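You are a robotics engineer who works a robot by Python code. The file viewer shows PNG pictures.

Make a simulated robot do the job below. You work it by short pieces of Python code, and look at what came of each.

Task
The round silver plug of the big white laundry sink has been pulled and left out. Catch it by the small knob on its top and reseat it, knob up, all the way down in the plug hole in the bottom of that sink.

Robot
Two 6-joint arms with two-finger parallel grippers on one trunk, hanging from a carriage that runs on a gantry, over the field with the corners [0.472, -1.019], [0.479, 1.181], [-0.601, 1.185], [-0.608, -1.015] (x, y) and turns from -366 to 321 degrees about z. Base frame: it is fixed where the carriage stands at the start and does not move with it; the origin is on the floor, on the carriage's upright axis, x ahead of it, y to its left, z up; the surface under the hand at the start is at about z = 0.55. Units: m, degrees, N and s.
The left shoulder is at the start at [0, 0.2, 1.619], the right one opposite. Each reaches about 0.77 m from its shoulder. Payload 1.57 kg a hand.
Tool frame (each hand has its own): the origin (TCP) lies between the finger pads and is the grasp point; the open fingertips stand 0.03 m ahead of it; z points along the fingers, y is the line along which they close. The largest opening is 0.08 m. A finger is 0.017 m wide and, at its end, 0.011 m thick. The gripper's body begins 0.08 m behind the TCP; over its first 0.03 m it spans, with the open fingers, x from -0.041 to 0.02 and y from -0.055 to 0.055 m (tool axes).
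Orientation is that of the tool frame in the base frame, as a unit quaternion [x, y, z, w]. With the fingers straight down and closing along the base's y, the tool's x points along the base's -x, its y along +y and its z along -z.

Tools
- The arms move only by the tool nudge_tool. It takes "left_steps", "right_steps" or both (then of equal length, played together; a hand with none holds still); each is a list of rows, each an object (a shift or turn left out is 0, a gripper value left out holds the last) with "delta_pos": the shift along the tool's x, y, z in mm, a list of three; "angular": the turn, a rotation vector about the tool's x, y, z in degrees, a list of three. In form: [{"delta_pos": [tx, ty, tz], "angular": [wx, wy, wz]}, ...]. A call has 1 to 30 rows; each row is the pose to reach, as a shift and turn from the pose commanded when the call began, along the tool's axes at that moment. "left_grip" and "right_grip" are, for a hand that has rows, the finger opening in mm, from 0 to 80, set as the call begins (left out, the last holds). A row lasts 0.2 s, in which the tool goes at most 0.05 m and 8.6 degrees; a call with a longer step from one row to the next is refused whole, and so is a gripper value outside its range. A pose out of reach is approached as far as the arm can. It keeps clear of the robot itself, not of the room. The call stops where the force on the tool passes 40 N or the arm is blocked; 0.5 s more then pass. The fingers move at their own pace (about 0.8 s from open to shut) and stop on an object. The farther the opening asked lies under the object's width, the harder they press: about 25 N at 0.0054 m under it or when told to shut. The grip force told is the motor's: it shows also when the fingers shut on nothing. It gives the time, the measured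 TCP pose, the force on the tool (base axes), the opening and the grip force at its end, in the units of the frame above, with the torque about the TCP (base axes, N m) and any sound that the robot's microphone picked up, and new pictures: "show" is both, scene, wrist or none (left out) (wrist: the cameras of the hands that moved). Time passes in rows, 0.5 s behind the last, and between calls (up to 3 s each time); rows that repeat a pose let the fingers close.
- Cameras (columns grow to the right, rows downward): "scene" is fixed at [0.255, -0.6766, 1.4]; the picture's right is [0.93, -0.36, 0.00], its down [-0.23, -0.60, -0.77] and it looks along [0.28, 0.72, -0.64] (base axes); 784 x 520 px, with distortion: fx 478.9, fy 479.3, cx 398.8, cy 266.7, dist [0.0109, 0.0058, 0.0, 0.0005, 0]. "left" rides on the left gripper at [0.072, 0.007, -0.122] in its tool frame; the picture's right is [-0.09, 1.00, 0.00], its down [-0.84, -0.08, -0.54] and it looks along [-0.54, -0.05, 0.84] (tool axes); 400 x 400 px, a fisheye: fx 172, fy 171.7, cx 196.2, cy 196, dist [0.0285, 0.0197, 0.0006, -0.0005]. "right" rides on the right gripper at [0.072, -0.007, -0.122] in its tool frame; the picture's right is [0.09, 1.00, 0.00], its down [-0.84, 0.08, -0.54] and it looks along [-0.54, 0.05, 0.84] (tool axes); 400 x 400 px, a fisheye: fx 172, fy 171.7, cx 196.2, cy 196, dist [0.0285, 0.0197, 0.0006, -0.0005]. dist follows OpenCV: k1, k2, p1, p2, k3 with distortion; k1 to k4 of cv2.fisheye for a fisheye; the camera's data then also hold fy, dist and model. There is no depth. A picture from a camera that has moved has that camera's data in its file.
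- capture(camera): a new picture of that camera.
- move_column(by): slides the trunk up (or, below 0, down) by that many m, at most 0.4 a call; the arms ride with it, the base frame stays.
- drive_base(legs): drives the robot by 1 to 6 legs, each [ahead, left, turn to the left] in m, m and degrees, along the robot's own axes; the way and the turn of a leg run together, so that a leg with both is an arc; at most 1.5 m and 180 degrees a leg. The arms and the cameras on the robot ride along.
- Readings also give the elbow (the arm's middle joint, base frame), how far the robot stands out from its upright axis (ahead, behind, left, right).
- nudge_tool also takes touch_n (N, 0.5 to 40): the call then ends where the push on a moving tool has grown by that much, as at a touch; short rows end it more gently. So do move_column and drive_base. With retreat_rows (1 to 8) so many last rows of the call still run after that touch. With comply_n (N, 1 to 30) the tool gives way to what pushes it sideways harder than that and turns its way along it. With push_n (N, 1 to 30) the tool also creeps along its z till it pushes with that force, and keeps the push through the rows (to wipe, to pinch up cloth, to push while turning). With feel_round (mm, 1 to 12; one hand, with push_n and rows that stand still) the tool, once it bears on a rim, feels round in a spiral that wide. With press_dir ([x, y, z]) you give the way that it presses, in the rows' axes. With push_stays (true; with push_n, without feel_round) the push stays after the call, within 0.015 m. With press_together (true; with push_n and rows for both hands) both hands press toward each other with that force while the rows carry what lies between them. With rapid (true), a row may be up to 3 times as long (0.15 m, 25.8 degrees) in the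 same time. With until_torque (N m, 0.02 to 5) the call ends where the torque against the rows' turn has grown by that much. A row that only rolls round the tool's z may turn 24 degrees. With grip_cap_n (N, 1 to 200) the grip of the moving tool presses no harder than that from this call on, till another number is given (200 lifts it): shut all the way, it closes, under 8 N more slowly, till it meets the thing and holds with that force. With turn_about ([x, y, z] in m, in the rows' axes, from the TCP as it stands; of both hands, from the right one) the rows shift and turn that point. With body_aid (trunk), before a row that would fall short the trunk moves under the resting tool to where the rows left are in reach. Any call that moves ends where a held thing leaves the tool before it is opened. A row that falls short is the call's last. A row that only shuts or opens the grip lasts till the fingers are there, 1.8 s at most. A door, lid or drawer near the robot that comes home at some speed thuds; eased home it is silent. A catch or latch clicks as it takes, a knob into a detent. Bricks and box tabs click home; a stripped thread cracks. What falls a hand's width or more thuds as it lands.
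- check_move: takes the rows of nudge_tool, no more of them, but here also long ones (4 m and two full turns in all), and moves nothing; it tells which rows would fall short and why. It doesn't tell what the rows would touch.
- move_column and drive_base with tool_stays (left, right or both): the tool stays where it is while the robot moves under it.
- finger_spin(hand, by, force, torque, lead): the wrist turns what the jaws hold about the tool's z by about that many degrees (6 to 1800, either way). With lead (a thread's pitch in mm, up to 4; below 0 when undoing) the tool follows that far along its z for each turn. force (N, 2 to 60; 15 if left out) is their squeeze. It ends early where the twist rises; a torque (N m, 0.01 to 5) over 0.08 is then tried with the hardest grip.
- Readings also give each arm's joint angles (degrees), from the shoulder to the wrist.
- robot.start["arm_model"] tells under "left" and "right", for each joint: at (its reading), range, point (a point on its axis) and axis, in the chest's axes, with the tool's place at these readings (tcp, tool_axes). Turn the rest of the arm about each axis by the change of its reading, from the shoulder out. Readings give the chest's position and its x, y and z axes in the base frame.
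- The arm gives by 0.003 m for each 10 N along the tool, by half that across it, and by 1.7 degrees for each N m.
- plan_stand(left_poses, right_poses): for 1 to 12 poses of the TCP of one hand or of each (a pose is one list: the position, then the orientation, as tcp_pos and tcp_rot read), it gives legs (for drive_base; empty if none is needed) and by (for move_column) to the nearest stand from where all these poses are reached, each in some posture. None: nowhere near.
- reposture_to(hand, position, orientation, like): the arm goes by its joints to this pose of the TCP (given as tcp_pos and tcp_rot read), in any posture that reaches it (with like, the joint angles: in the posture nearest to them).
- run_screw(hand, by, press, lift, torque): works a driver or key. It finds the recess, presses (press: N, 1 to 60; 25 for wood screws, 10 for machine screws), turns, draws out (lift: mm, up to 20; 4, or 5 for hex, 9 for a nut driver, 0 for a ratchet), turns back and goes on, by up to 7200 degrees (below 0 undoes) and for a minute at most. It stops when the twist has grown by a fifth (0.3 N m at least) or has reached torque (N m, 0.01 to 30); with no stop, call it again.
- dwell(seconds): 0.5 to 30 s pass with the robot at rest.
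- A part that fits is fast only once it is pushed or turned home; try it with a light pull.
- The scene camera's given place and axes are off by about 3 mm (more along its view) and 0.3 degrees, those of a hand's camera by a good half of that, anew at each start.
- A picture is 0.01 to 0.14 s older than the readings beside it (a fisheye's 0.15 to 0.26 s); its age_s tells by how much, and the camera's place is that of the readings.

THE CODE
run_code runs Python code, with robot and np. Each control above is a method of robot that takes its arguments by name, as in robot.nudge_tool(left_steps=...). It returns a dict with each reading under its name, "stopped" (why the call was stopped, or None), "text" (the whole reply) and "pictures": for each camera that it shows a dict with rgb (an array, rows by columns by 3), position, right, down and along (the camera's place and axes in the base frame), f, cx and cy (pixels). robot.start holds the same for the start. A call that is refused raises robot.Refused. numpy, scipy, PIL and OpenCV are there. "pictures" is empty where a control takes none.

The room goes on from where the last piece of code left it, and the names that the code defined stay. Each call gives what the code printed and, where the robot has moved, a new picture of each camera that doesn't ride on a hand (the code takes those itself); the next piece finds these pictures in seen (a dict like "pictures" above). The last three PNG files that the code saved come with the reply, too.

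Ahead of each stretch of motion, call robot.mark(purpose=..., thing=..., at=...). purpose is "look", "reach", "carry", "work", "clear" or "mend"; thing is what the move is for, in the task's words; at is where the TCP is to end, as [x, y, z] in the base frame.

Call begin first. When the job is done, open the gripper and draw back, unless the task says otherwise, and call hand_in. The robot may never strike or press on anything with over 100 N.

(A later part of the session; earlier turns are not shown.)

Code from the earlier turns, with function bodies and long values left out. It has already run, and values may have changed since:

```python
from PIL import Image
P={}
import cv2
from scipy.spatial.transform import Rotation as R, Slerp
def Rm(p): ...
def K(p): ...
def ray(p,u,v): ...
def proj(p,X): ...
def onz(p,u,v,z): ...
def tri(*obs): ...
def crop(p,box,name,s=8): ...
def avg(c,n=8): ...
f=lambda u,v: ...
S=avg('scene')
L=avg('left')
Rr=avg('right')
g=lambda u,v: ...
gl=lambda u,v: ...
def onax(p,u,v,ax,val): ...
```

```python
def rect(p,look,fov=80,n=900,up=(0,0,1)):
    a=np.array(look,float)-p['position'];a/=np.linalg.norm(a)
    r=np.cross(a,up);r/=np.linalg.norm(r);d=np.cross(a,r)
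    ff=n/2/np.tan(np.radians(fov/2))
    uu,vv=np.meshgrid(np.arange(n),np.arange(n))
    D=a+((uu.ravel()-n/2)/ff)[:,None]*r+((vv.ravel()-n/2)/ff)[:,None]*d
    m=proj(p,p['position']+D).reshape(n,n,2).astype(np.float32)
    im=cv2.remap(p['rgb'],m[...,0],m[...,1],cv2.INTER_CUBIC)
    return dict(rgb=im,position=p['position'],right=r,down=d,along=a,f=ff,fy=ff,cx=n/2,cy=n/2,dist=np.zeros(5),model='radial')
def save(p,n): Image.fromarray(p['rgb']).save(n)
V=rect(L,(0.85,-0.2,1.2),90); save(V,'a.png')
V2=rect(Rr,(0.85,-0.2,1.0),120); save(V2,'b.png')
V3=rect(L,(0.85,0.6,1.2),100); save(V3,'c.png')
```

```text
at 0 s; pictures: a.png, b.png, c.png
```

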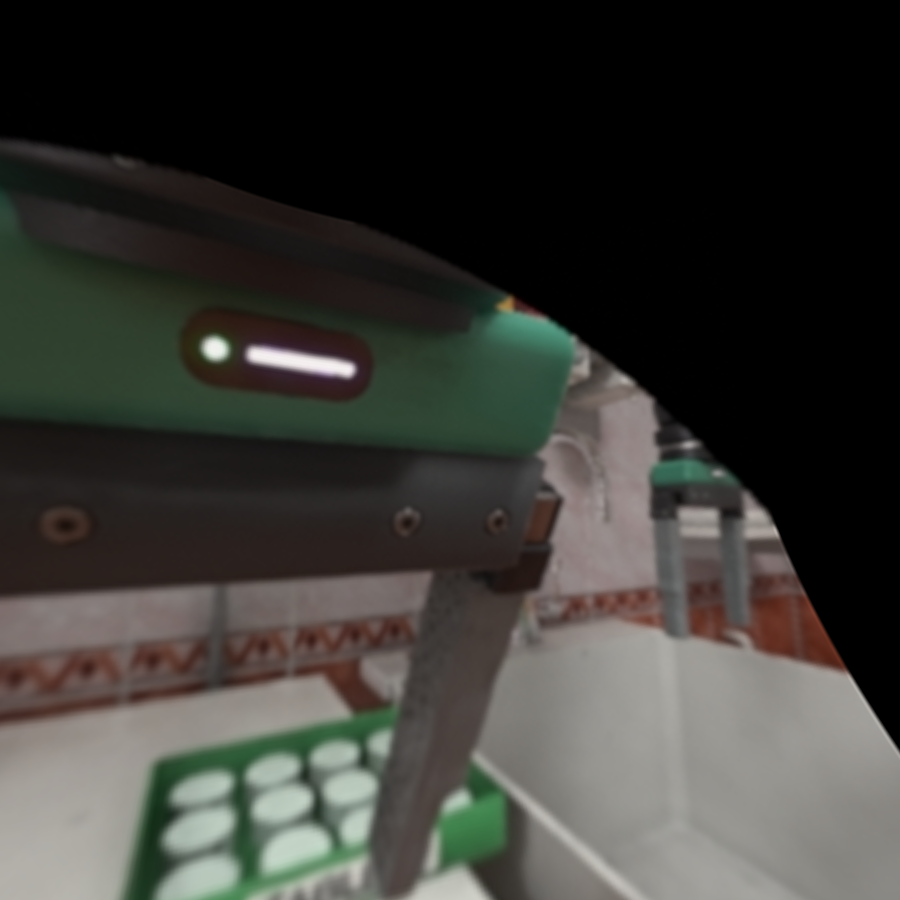

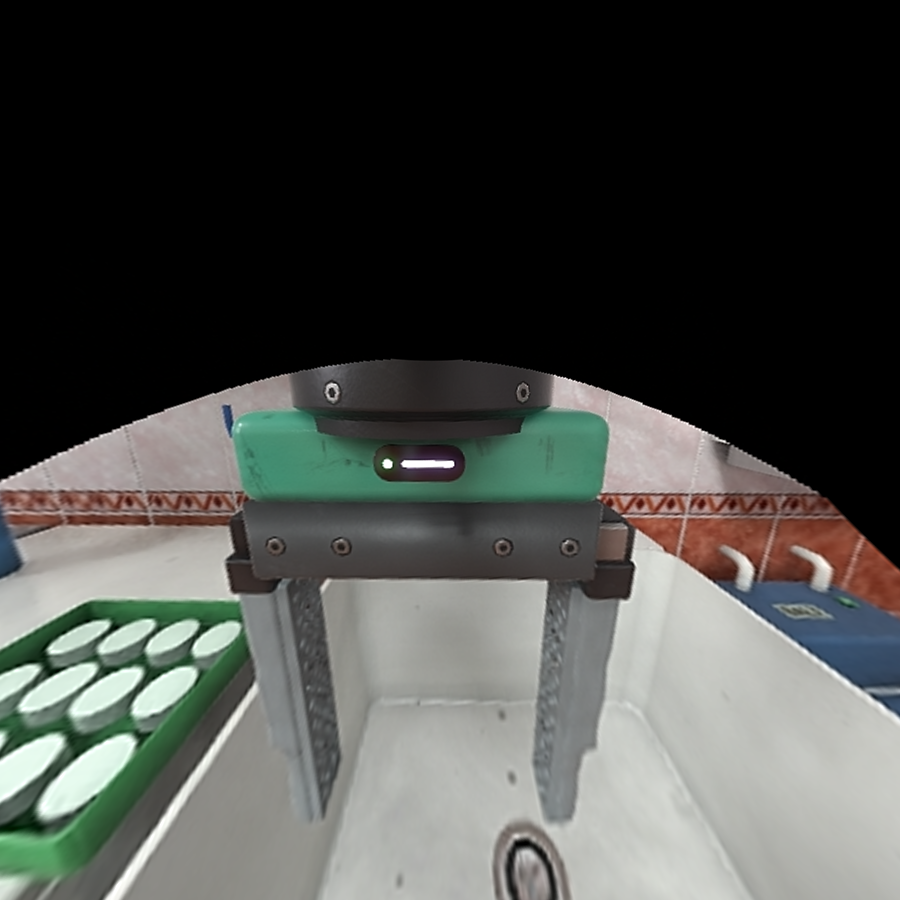

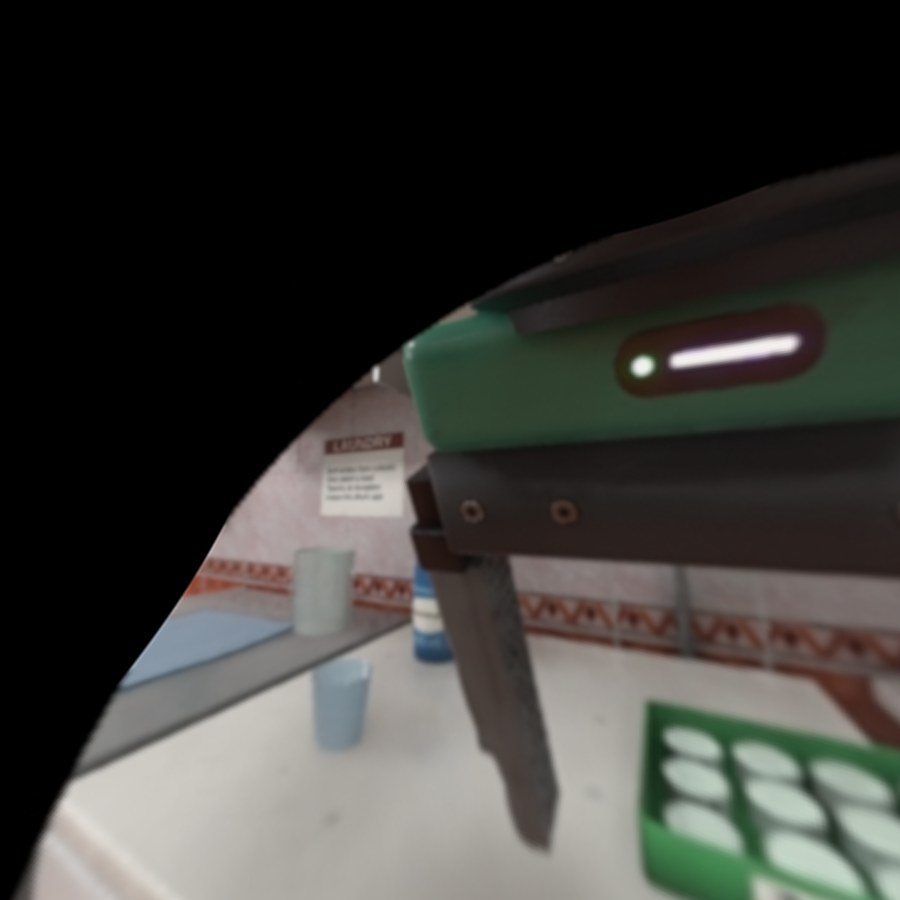

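```python
from scipy.optimize import least_squares
AM=robot.start['arm_model']['right']
IDX=[0,1,3,4,5,6]
def fk(q):
    Rt=np.eye(3);t=np.zeros(3);pts=[]
    for i in range(7):
        p=np.array(AM['point'][i]);a=np.array(AM['axis'][i]);pts.append(Rt@p+t)
        if i==2: continue
        r=R.from_rotvec(a/np.linalg.norm(a)*np.radians(q[i]-AM['at'][i])).as_matrix()
        t=t+Rt@(p-r@p);Rt=Rt@r
    return Rt@np.array(AM['tcp'])+t,Rt@np.array(AM['tool_axes']).T,np.array(pts)
def ori(tilt,yaw): return R.from_euler('z',yaw,degrees=True)*R.from_euler('y',180-tilt,degrees=True)
def ik(X,O,ch,th,q0=None):
    Rc=R.from_euler('z',th,degrees=True);x=Rc.inv().apply(np.array(X)-ch);o=Rc.inv()*O
    if q0 is None: q0=np.array([-np.degrees(np.arctan2(x[1]+.2,x[0])),10,0,50,0,-35,0])
    def res(v):
        q=np.zeros(7);q[IDX]=v;p,r,_=fk(q)
        return np.r_[(p-x)*1000,(R.from_matrix(r)*o.inv()).as_rotvec()*200]
    s=least_squares(res,np.array(q0)[IDX]);q=np.zeros(7);q[IDX]=s.x
    return q,np.linalg.norm(s.fun),Rc.apply(fk(q)[2])+ch
def chest(sh,th): return np.array([sh[0]-.1996*np.sin(np.radians(th)),sh[1]+.1996*np.cos(np.radians(th)),sh[2]])
print('door handle',tri((S,*g(492,712)),(L,*f(412,65))))
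for uv in [(505,303),(578,378),(635,390)]: print(uv,[onax(V,*uv,0,x) for x in(.6,.7,.84)])
print([onax(V3,375,385,0,x) for x in(.6,.7,.84)])
for tilt,sh in [(20,(.365,-.2,1.525)),(22,(.35,-.2,1.515)),(25,(.33,-.2,1.50))]:
    th=66;print('tilt',tilt,chest(sh,th), 'left',chest(sh,th)+R.from_euler('z',th,degrees=True).apply([.23,.2,0]))
    for Kn,yaw,z in [((.775,-.105,.887),12,sh[2]),((.68,-.125,.905),12,sh[2]),((.58,-.2,.85),-10,sh[2]),((.495,-.298,.78),-45,sh[2]),((.495,-.298,.572),-45,1.305),((.495,-.298,.572),-60,1.305)]:
        O=ori(tilt,yaw);X=np.array(Kn)-O.apply([0,0,.02])
        q,e,pts=ik(X,O,chest((sh[0],sh[1],z),th),th);print(Kn,q.round(0),round(e,1),pts[3],pts[5])
print(ik((.46,-.175,1.0),ori(23,12),np.array([0,0,1.619]),0)[:2])
```

```text
door handle (array([0.1754, 0.1415, 0.5076]), [0.008915551688777643, 0.008915551688777648])
(505, 303) [array([ 0.6   , -0.1525,  1.3759]), array([ 0.7   , -0.2254,  1.4372]), array([ 0.84  , -0.3276,  1.5231])]
(578, 378) [array([ 0.6   , -0.2877,  1.2857]), array([ 0.7   , -0.3881,  1.3287]), array([ 0.84  , -0.5287,  1.3888])]
(635, 390) [array([ 0.6   , -0.4163,  1.2844]), array([ 0.7   , -0.5428,  1.3271]), array([ 0.84  , -0.72  ,  1.3869])]
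[array([0.6   , 0.6133, 1.2809]), array([0.7   , 0.696 , 1.3228]), array([0.84  , 0.8118, 1.3816])]
tilt 20 [ 0.1827 -0.1188  1.525 ] left [0.0935 0.1726 1.525 ]
(0.775, -0.105, 0.887) [ 53.  22.   0.  40.  -1. -42.   2.] 0.0 [ 0.5063 -0.1665  1.2571] [ 0.6931 -0.1224  1.1172]
(0.68, -0.125, 0.905) [ 52.  -3.   0.  80.  -1. -57.   2.] 0.0 [ 0.383  -0.1955  1.2208] [ 0.5981 -0.1424  1.1352]
(0.58, -0.2, 0.85) [ 60. -17.   0.  77.  -8. -41.  22.] 0.0 [ 0.3106 -0.2059  1.2252] [ 0.4975 -0.1855  1.0802]
(0.495, -0.298, 0.78) [ 95. -12.   0.  47. -19. -17.  34.] 0.0 [ 0.3408 -0.1866  1.2215] [ 0.4358 -0.2388  1.0102]
(0.495, -0.298, 0.572) [ 95. -15.   0.  55. -15. -22.  29.] 0.0 [ 0.3255 -0.1782  1.0036] [ 0.4358 -0.2388  0.8022]
(0.495, -0.298, 0.572) [ 82. -13.   0.  54. -29. -29.  68.] 0.0 [ 0.3304 -0.1899  1.0024] [ 0.4531 -0.2254  0.8022]
tilt 22 [ 0.1677 -0.1188  1.515 ] left [0.0785 0.1726 1.515 ]
(0.775, -0.105, 0.887) [ 53.  23.   0.  41.  -0. -42.   1.] 0.0 [ 0.4944 -0.1673  1.2486] [ 0.6852 -0.1241  1.1142]
(0.68, -0.125, 0.905) [ 53.  -2.   0.  81.  -0. -57.   1.] 0.0 [ 0.3721 -0.1948  1.2111] [ 0.5902 -0.1441  1.1322]
(0.58, -0.2, 0.85) [ 60. -16.   0.  79.  -9. -42.  22.] 0.0 [ 0.2974 -0.2059  1.2149] [ 0.4896 -0.1841  1.0772]
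(0.495, -0.298, 0.78) [ 88. -13.   0.  51. -25. -20.  45.] 0.0 [ 0.3193 -0.1872  1.2121] [ 0.4301 -0.2331  1.0072]
(0.495, -0.298, 0.572) [ 88. -13.   0.  52. -24. -20.  44.] 0.0 [ 0.3167 -0.1861  1.0024] [ 0.4301 -0.2331  0.7992]
(0.495, -0.298, 0.572) [ 77. -11.   0.  51. -35. -30.  79.] 0.0 [ 0.3265 -0.1955  1.0012] [ 0.4491 -0.2185  0.7992]
tilt 25 [ 0.1477 -0.1188  1.5   ] left [0.0585 0.1726 1.5   ]
(0.775, -0.105, 0.887) [ 54.  23.   0.  43.  -0. -41.   0.] 0.0 [ 0.4768 -0.1686  1.2348] [ 0.6737 -0.1265  1.1091]
(0.68, -0.125, 0.905) [ 54.  -1.   0.  82.  -0. -56.   0.] 0.0 [ 0.3567 -0.1942  1.1965] [ 0.5787 -0.1465  1.1271]
(0.58, -0.2, 0.85) [ 59. -16.   0.  82. -11. -42.  23.] 0.0 [ 0.2792 -0.2061  1.1996] [ 0.4781 -0.182   1.0721]
(0.495, -0.298, 0.78) [ 81. -14.   0.  56. -32. -24.  57.] 0.0 [ 0.2921 -0.1897  1.1978] [ 0.4218 -0.2248  1.0021]
(0.495, -0.298, 0.572) [ 81. -10.   0.  48. -39. -20.  65.] 0.0 [ 0.3094 -0.1944  1.001 ] [ 0.4218 -0.2248  0.7941]
(0.495, -0.298, 0.572) [ 70.  -7.   0.  45. -44. -30.  92.] 0.0 [ 0.3259 -0.1996  1.0003] [ 0.4432 -0.2083  0.7941]
(array([ -1.1186,  35.4695,   0.    ,  14.3997,   8.9826, -26.2677,
       -18.0137]), np.float64(13.33119619563951))
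at 0 s; pictures: none, as the robot has not moved
```

```python
from scipy.interpolate import CubicSpline, PchipInterpolator
st=robot.start
def pose(r=None):
    r=r or st; return np.array(r['right_tcp_pos']),R.from_quat(r['right_tcp_rot'])
def rows_of(poses,base=None):
    p0,o0=base or pose()
    return [dict(delta_pos=(o0.inv().apply(np.array(p)-p0)*1000).round(2).tolist(),angular=(o0.inv()*o).as_rotvec(degrees=True).round(3).tolist()) for p,o in poses]
def path(wps,n,base=None):
    p0,o0=base or pose()
    Ps=np.array([p0]+[w[0] for w in wps]);Os=np.array([[0,0,0]]+[(w[1]*o0.inv()).as_rotvec() for w in wps])
    s=np.r_[0,np.cumsum(np.linalg.norm(np.diff(Ps,axis=0),axis=1))];s/=s[-1]
    cp=PchipInterpolator(s,Ps);co=PchipInterpolator(s,Os)
    t=np.arange(1,n+1)/n;u=0.25*t+0.75*(3*t**2-2*t**3)
    return [(cp(x),R.from_rotvec(co(x))*o0) for x in u]
TILT=23
tgt=np.array([.45,-.178,1.015])
rows=rows_of(path([(tgt,ori(TILT,12))],6))
c=robot.check_move(right_steps=rows);print(c['text'])
print(ik(tgt,ori(TILT,12),np.array([0,0,1.619]),0)[:2])
```

```text
every row is in reach
(array([ -0.514 ,  30.3719,   0.    ,  27.7781,   7.6406, -35.8019,
       -16.8038]), np.float64(3.8051929525283205e-13))
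at 0 s; pictures: scene
```

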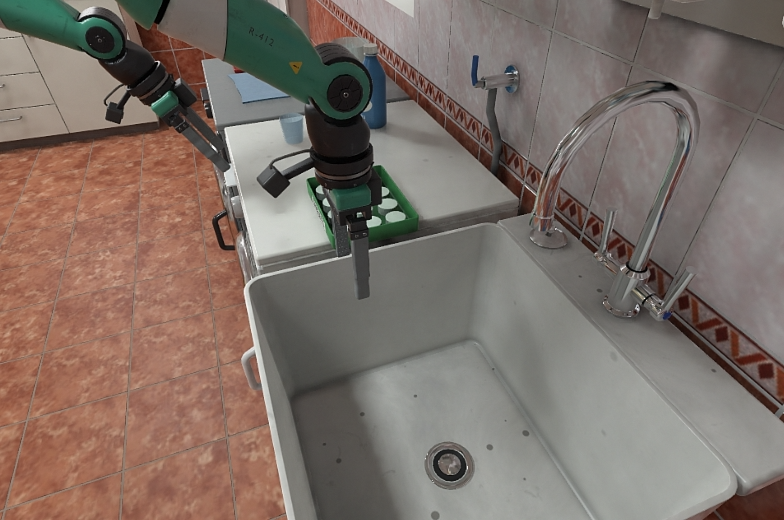

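```python
robot.mark(purpose='reach',thing='round silver plug',at=tgt.tolist())
st=robot.nudge_tool(right_steps=rows);print(st['text'])
R1=avg('right');crop(R1,(0,0,400,400),'a.png',3)
V=rect(R1,(0.775,-0.105,0.88),24);save(V,'b.png')
```

```text
time: 1.8
left_tcp_pos: [0.2307, 0.1993, 1.0001]
left_tcp_rot: [0.0, 0.969, 0.0, 0.248]
left_force: [-0.2, 0.5, 0.5]
left_ft_torque: [0.0, 0.0, -0.02]
left_gripper_width: 0.0799
left_gripper_force: 0.0
left_joint angles: [0.0, -21.3, 0.0, 86.9, 0.1, -36.9, 0.0]
left_elbow: [-0.0805, 0.2011, 1.324]
right_tcp_pos: [0.4482, -0.1783, 1.0164]
right_tcp_rot: [-0.103, 0.975, 0.017, 0.198]
right_force: [0.3, -0.3, 0.5]
right_ft_torque: [0.03, -0.01, 0.03]
right_gripper_width: 0.08
right_gripper_force: 0.0
right_joint angles: [-0.6, 29.7, 0.0, 29.2, 7.1, -36.5, -16.4]
right_elbow: [0.1801, -0.1985, 1.3747]
right joints allow a turn about the tool's z of: [190.0, -150.0]
trunk travel left (down, up): [-0.619, 0.017]
robot x, y, heading: [0.0006, -0.0032, -0.1]
stands out: [0.478, 0.138, 0.263, 0.263]
chest position: [-0.0002, 0.0001, 1.6193]
chest axes: [[1.0, 0.0, 0.0], [0.0, 1.0, 0.0], [0.0, 0.0, 1.0]]
at 2 s; pictures: scene, a.png, b.png
```

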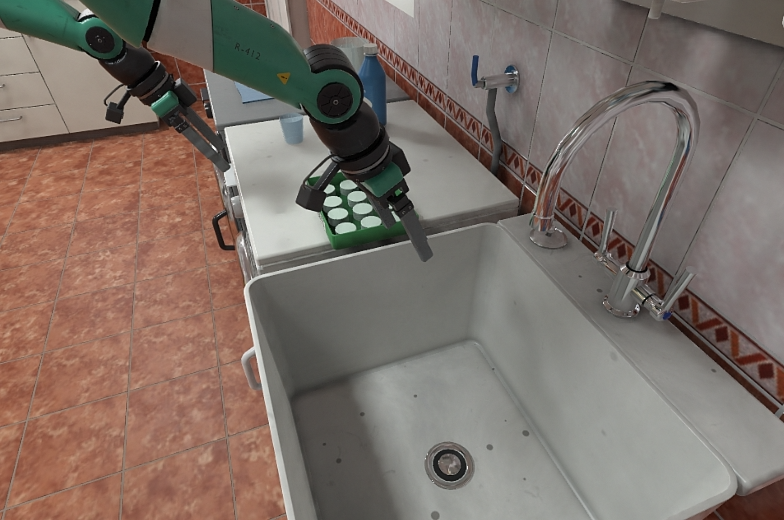

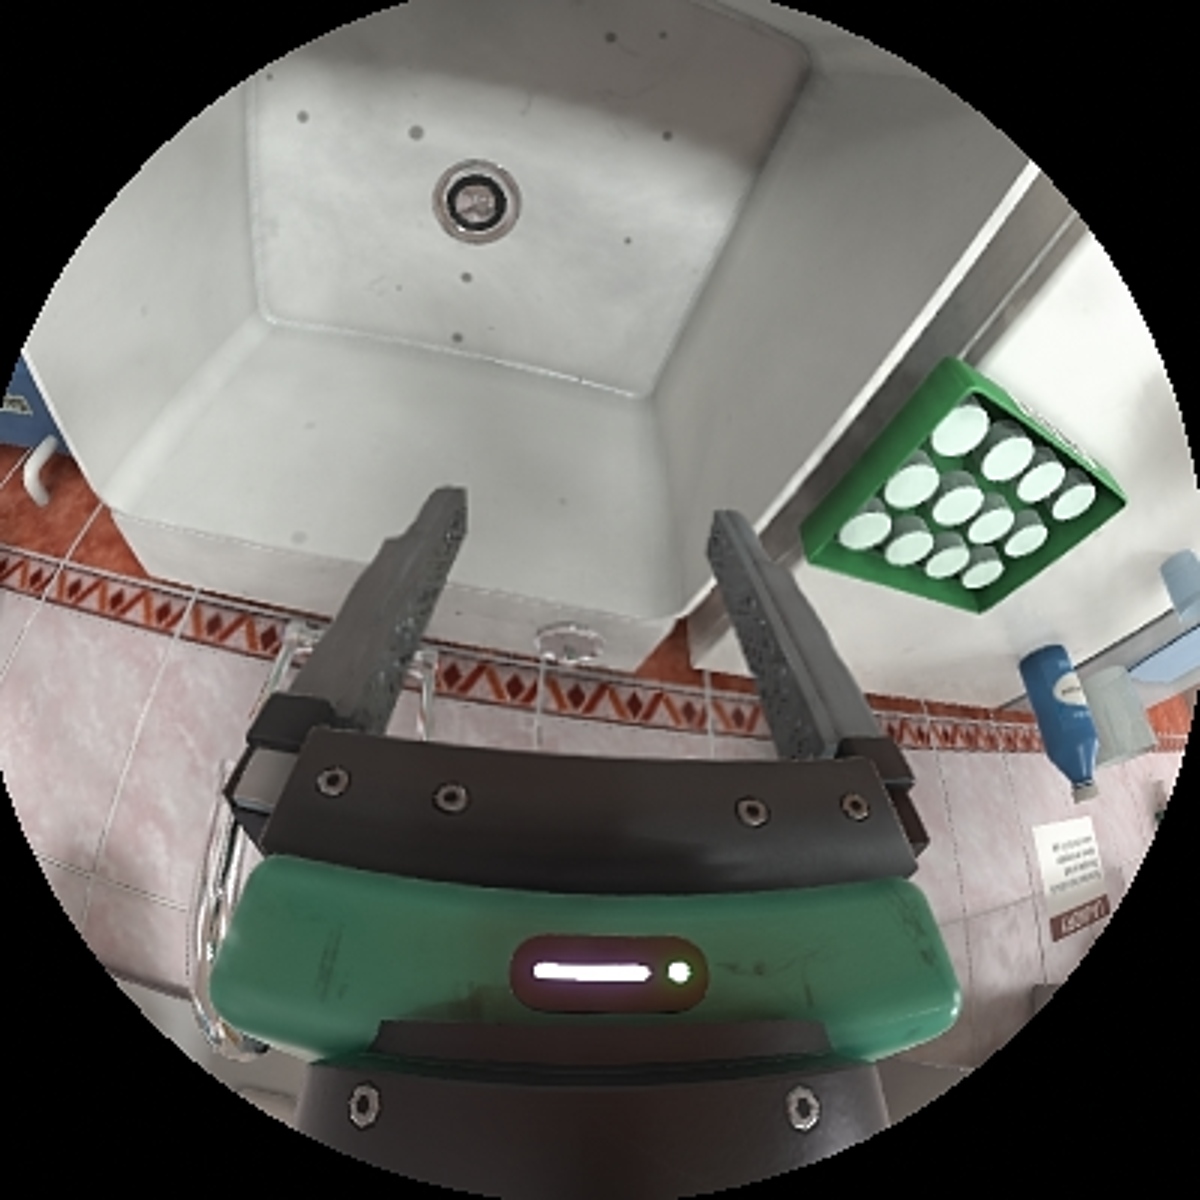

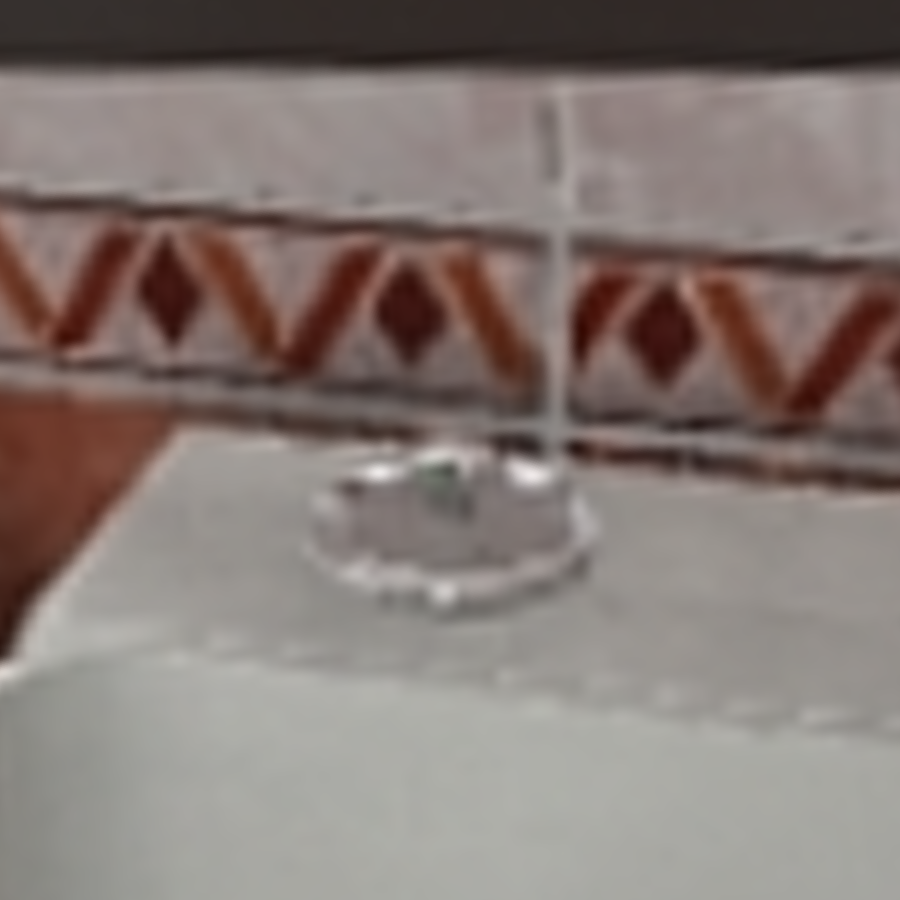

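```python
V1=V
print('plug',tri((S,515+470/14-.5,200+490/14-.5),(V1,450,505)))
for s in np.linspace(0,1,7):
    print(ik(*pose(),np.array([0,-.155*s,1.619]),66*s)[0].round(0),ik(*pose(),np.array([-.089*s,-.137*s,1.619]),66*s)[0].round(0))
O=ori(23,12)
print(robot.plan_stand(right_poses=[[.767,-.107,.905]+O.as_quat().tolist()]))
print(robot.plan_stand(right_poses=[[-.3,.7,.95]+ori(23,150).as_quat().tolist(),[-.6,.3,.95]+ori(23,180).as_quat().tolist()]))
```

```text
plug (array([ 0.7767, -0.1031,  0.8685]), [0.004071135945686967, 0.004071135945686839])
[ -1.  29.   0.  32.   6. -38. -16.] [ -1.  29.   0.  32.   6. -38. -16.]
[  6.  16.   0.  53.   3. -47.  -9.] [  7.  20.   0.  47.   4. -44. -10.]
[ 14.   8.   0.  65.   1. -50.  -4.] [ 16.  15.   0.  56.   2. -47.  -7.]
[ 22.   1.   0.  74.  -0. -52.  -1.] [ 25.  10.   0.  62.   2. -49.  -5.]
[ 31.  -4.   0.  80.  -1. -53.   1.] [ 36.   7.   0.  67.   1. -51.  -5.]
[ 41.  -9.   0.  85.  -1. -53.   2.] [ 48.   5.   0.  70.   2. -51.  -6.]
[ 53. -13.   0.  88.  -1. -52.   1.] [ 61.   4.   0.  71.   3. -52.  -9.]
{'stopped': None, 'text': 'legs: [[0.4721, 0.001, 0.0], [0.0, 0.0, 15.0]]\nby: -0.1', 'legs': [[0.4721, 0.001, 0.0], [0.0, 0.0, 15.0]], 'by': -0.1, 'pictures': {}}
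{'stopped': None, 'text': 'legs: [[-0.375, 0.675, 0.0], [0.0, 0.0, -15.0]]\nby: -0.2', 'legs': [[-0.375, 0.675, 0.0], [0.0, 0.0, -15.0]], 'by': -0.2, 'pictures': {}}
at 2 s; pictures: scene
```

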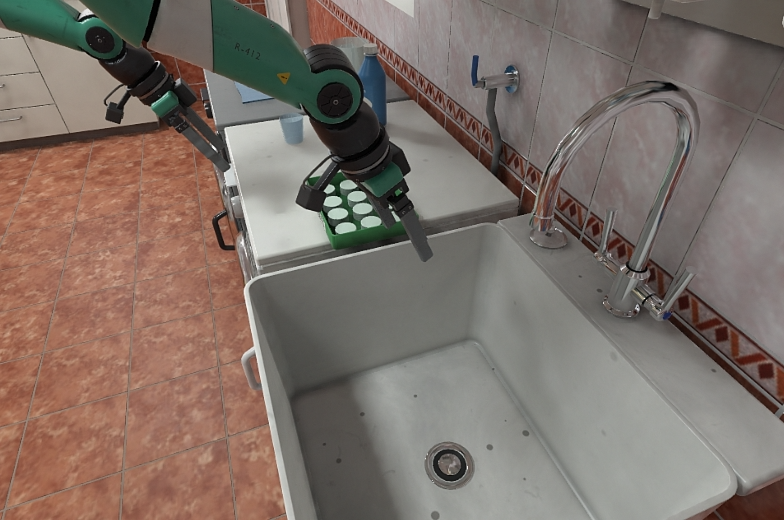

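```python
robot.mark(purpose='reach',thing='round silver plug',at=[0.615,-0.138,1.016])
st=robot.drive_base(legs=[[-0.089,-0.137,66]],tool_stays='right');print(st['text'])
```

```text
time: 11.5
left_tcp_pos: [-0.0895, 0.1386, 1.0008]
left_tcp_rot: [-0.53, 0.811, 0.136, 0.207]
left_force: [-0.2, -0.3, 0.2]
left_ft_torque: [-0.01, -0.01, -0.04]
left_gripper_width: 0.0799
left_gripper_force: 0.1
left_joint angles: [0.0, -21.3, 0.0, 86.9, 0.1, -36.9, -0.1]
left_elbow: [-0.2115, -0.1442, 1.3284]
right_tcp_pos: [0.449, -0.1747, 1.0159]
right_tcp_rot: [-0.103, 0.974, 0.024, 0.201]
right_force: [0.4, -0.4, -0.3]
right_ft_torque: [0.0, 0.0, 0.03]
right_gripper_width: 0.08
right_gripper_force: 0.1
right_joint angles: [53.7, -12.6, 0.0, 87.3, 0.0, -51.5, 0.4]
right_elbow: [0.1492, -0.2416, 1.3159]
trunk travel left (down, up): [-0.619, 0.017]
robot x, y, heading: [-0.002, -0.1488, 66.3]
stands out: [0.292, 0.138, 0.263, 0.465]
chest position: [0.0005, -0.1513, 1.619]
chest axes: [[0.4039, 0.9148, 0.0], [-0.9148, 0.4039, 0.0], [0.0, 0.0, 1.0]]
at 11 s; pictures: scene
```

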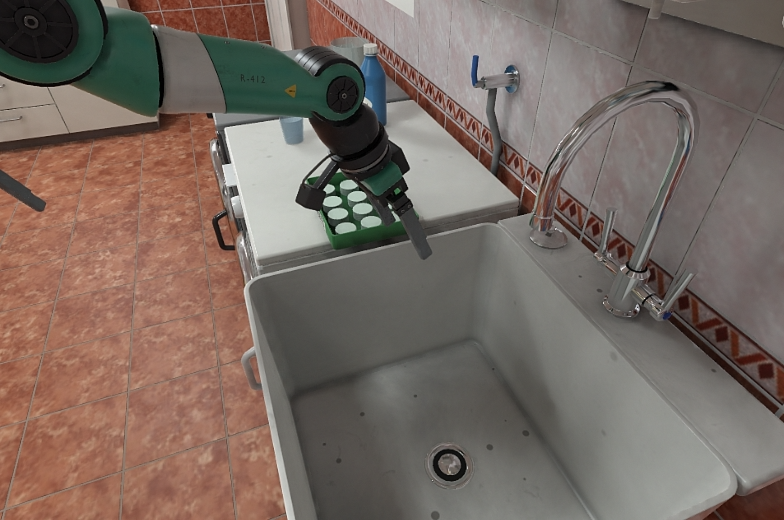

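```python
R2=avg('right')
v=R.from_euler('z',-66.2,degrees=True).apply([0.176,0.036,0])
robot.mark(purpose='reach',thing='round silver plug',at=[0.625,-0.139,0.918])
st=robot.drive_base(legs=[[v[0],v[1],0]]);print(st['stopped'],st['right_tcp_pos'])
R3=avg('right')
if not st['stopped']:
    st=robot.move_column(by=-0.098);print(st['text'])
R4=avg('right');crop(R4,(0,0,400,400),'a.png',3)
V3=rect(R3,(0.777,-0.103,0.872),24);save(V3,'b.png')
V4=rect(R4,(0.777,-0.103,0.872),24);save(V4,'c.png')
```

```text
None [0.6269, -0.1365, 1.0149]
time: 14.9
left_tcp_pos: [0.0871, 0.1756, 0.9032]
left_tcp_rot: [-0.53, 0.811, 0.136, 0.207]
left_force: [-0.2, -0.2, 0.5]
left_ft_torque: [-0.02, 0.01, -0.03]
left_gripper_width: 0.0799
left_gripper_force: 0.0
left_joint angles: [0.0, -21.4, 0.0, 87.2, 0.1, -37.0, -0.1]
left_elbow: [-0.0385, -0.1059, 1.225]
right_tcp_pos: [0.6262, -0.1351, 0.9177]
right_tcp_rot: [-0.104, 0.974, 0.022, 0.201]
right_force: [-0.1, 0.6, -0.8]
right_ft_torque: [0.0, 0.0, 0.02]
right_gripper_width: 0.08
right_gripper_force: 0.0
right_joint angles: [53.7, -12.6, 0.0, 87.5, -0.1, -51.6, 0.5]
right_elbow: [0.3265, -0.2031, 1.2185]
trunk travel left (down, up): [-0.521, 0.115]
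robot x, y, heading: [0.1785, -0.1147, 66.0]
stands out: [0.292, 0.138, 0.263, 0.465]
chest position: [0.1773, -0.1146, 1.5223]
chest axes: [[0.4026, 0.9154, 0.0], [-0.9154, 0.4026, 0.0], [0.0, 0.0, 1.0]]
at 15 s; pictures: scene, a.png, b.png, c.png
```

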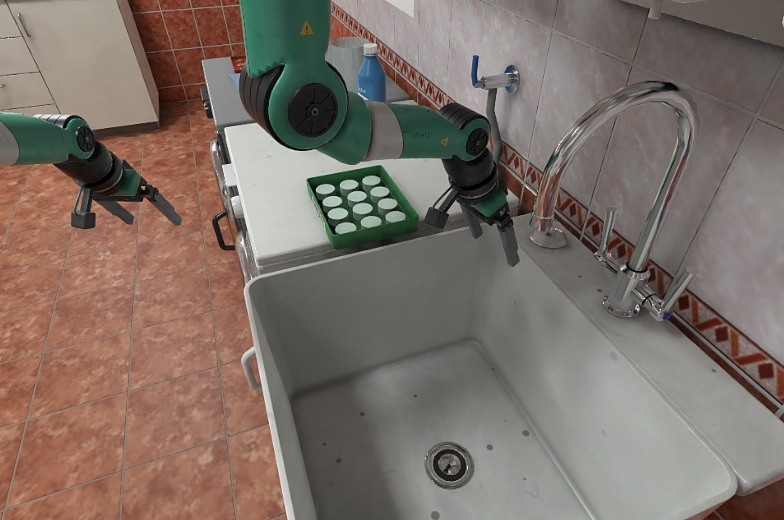

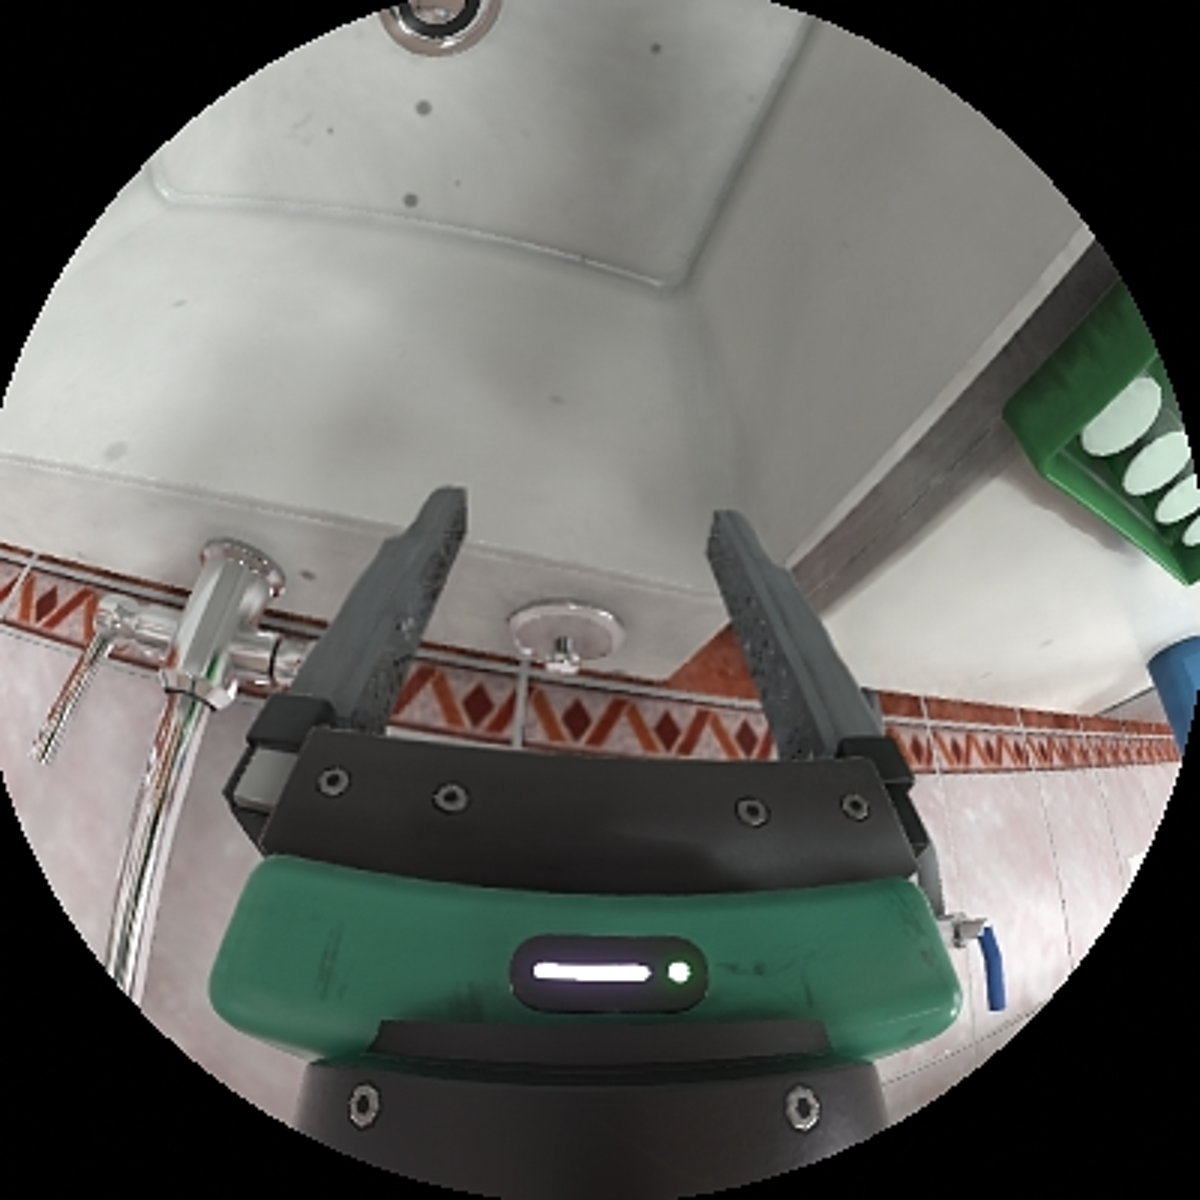

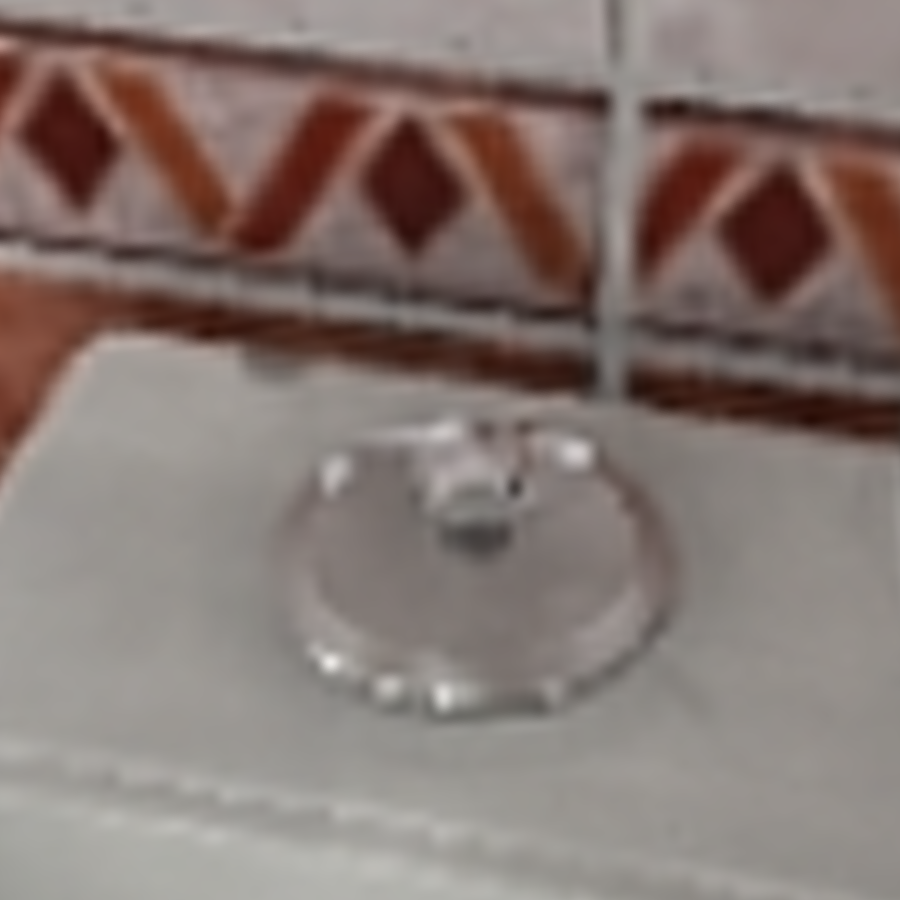

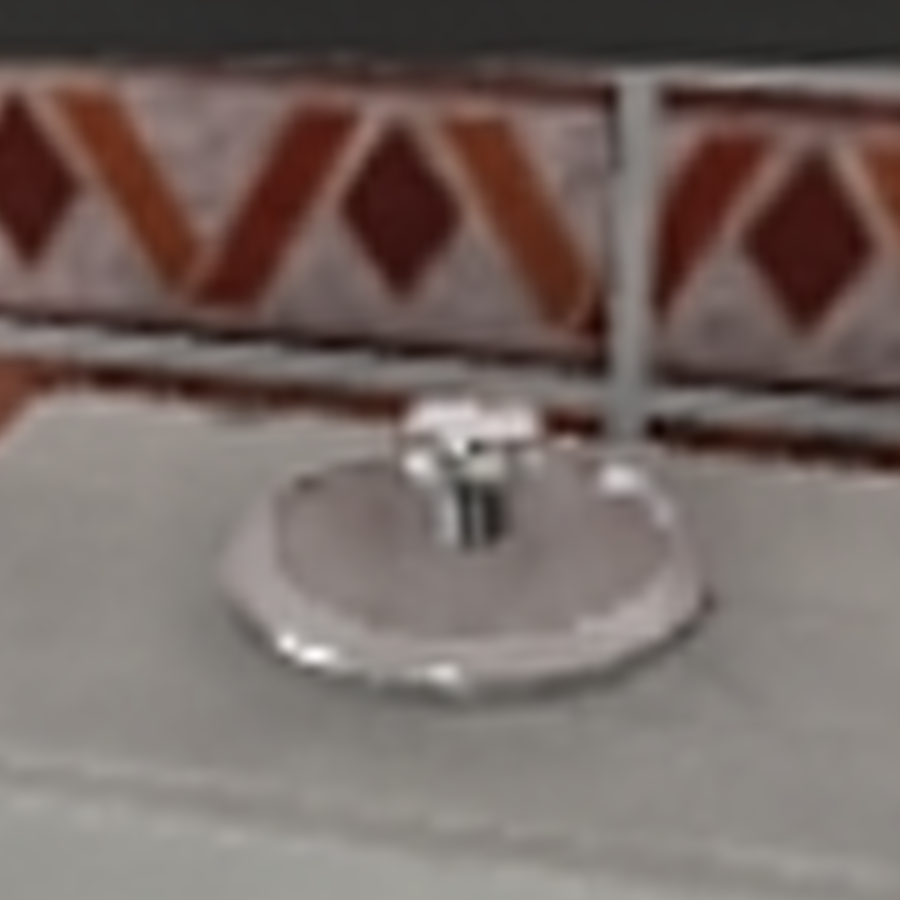

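```python
print('knob',tri((V3,472,465),(V4,471,440),(V1,450,468)))
print('stem',tri((V3,476,537),(V4,475,535),(V1,450,508)))
print('disc',tri((V3,476,562),(V4,466,568),(V1,450,530)))
from PIL import ImageDraw
def over(p,box,pts,name,s=10):
    im=Image.fromarray(p['rgb']).crop(box).resize(((box[2]-box[0])*s,(box[3]-box[1])*s),Image.BICUBIC);d=ImageDraw.Draw(im)
    for u,v in proj(p,np.array(pts)):
        x=(u+.5-box[0])*s;y=(v+.5-box[1])*s;d.ellipse((x-2,y-2,x+2,y+2),fill=(255,255,0))
    im.save(name)
p,o=pose()
pts=[p+o.apply([x,y,z]) for x in(-.0085,0,.0085) for y in(-.04,.04) for z in(.03,.02,.01,0,-.02,-.04,-.06)]
over(R4,(90,150,300,260),pts,'a.png',7)
S4=avg('scene');over(S4,(440,180,560,280),pts,'b.png',9)
```

```text
knob (array([ 0.764 , -0.1087,  0.8806]), [0.0009449614197089928, 0.00038802015877912005, 0.0011827238046678552])
stem (array([ 0.7557, -0.1111,  0.8729]), [0.001231807702577781, 0.0020996656703818222, 0.0024691077210309614])
disc (array([ 0.7554, -0.1108,  0.8676]), [0.001645943663343018, 0.0018094487478883998, 0.001967576967315045])
at 15 s; pictures: a.png, b.png
```

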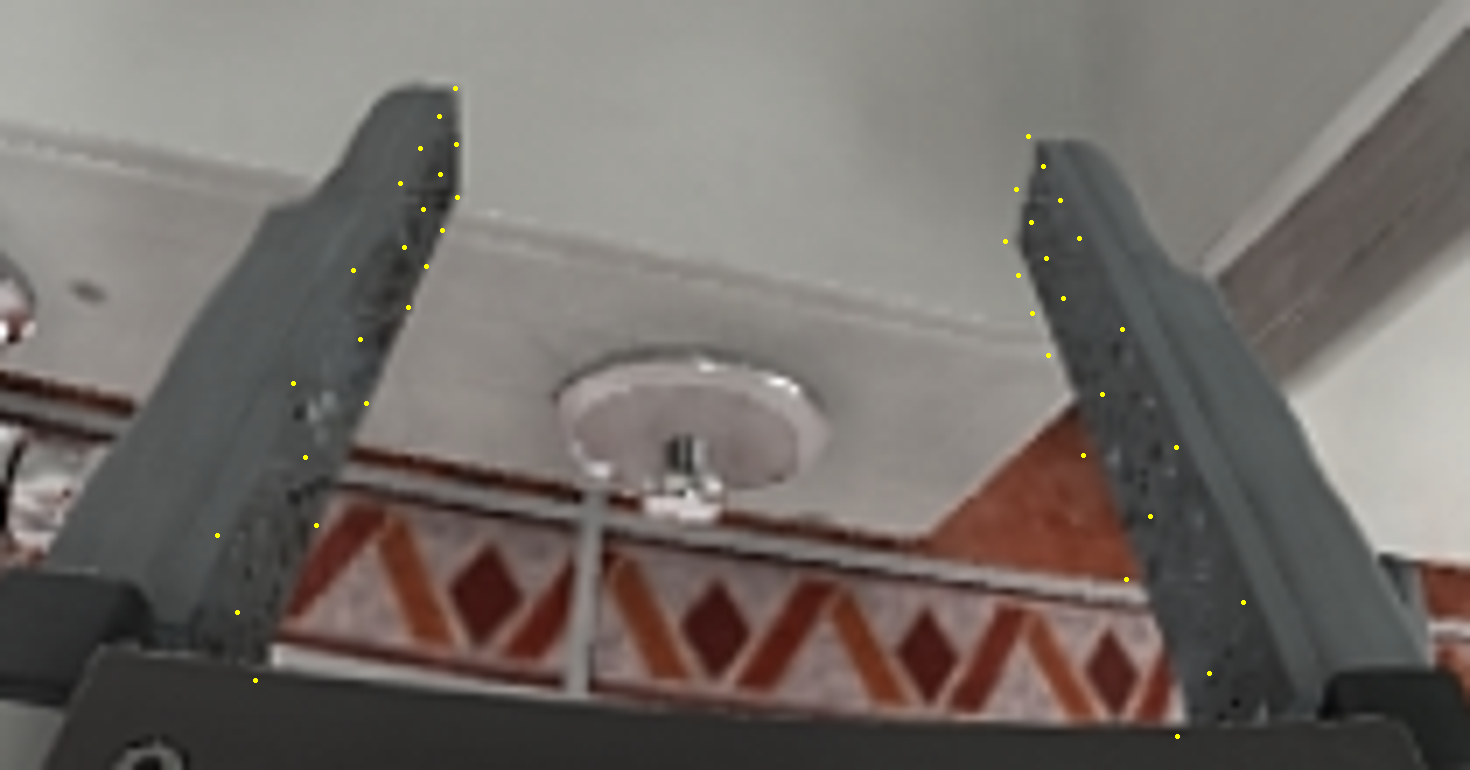

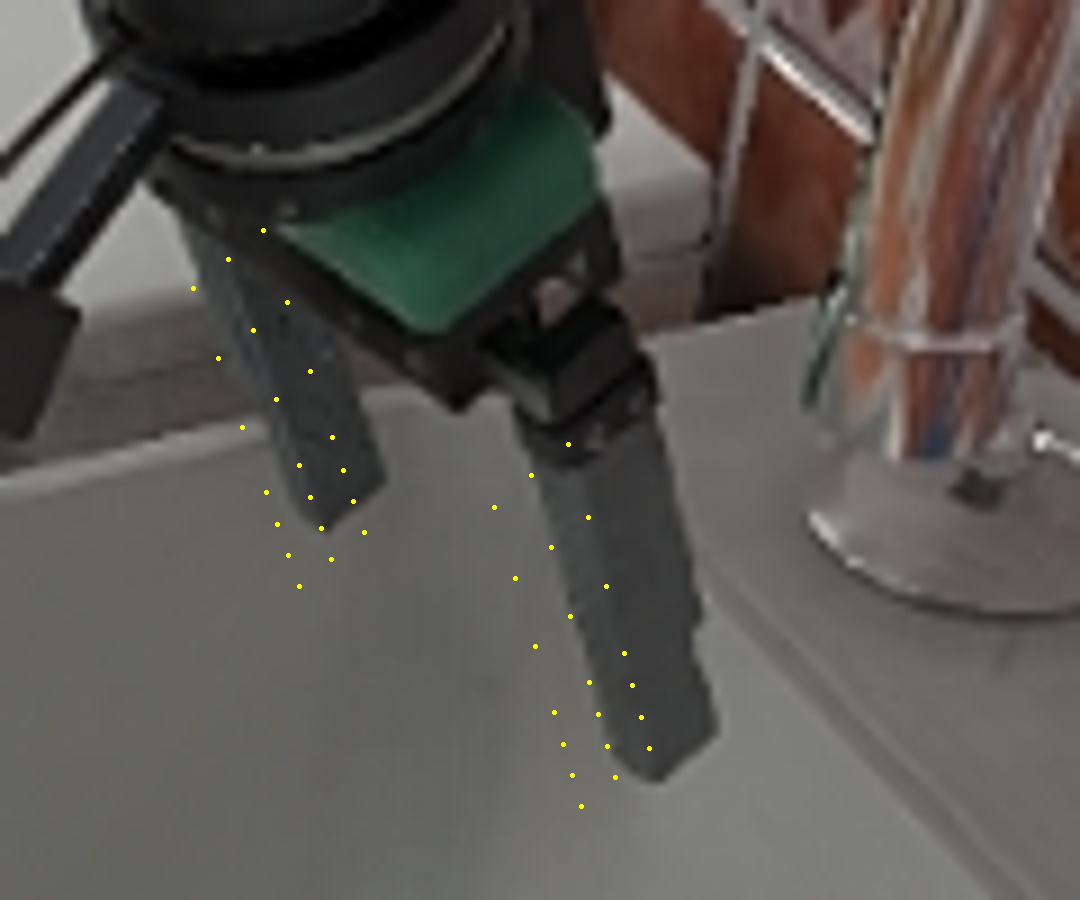

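```python
print('stem',tri((S,545.5,240.0),(V4,475+10,535)))
print('stem',tri((S,545.5,240.0),(V4,475+10,535),(V3,476+9,532)))
print('knob',tri((V3,472,465),(V4,471,440)))
def circ(c,r,n=36):
    a=np.linspace(0,2*np.pi,n,endpoint=False);return np.array(c)+r*np.c_[np.cos(a),np.sin(a),0*a]
def plugpts(x,y,z): # z = disc top
    return np.r_[circ((x,y,z-.004),.0315),circ((x,y,z),.026),circ((x,y,z),.0045,10),circ((x,y,z+.0105),.009,16),circ((x,y,z+.017),.009,16)]
for Vx,n in((V3,'a.png'),(V4,'b.png')): over(Vx,(150,300,800,800),plugpts(.763,-.109,.868),n,2)
```

```text
stem (array([ 0.7678, -0.1095,  0.8657]), [0.0015896549529862982, 0.0015896549529860683])
stem (array([ 0.766 , -0.1108,  0.8664]), [0.0022568707705197047, 0.0012055733071136747, 0.0012770272159663575])
knob (array([ 0.7652, -0.1091,  0.8798]), [0.0003751280288645251, 0.00037512802886457573])
at 15 s; pictures: a.png, b.png
```

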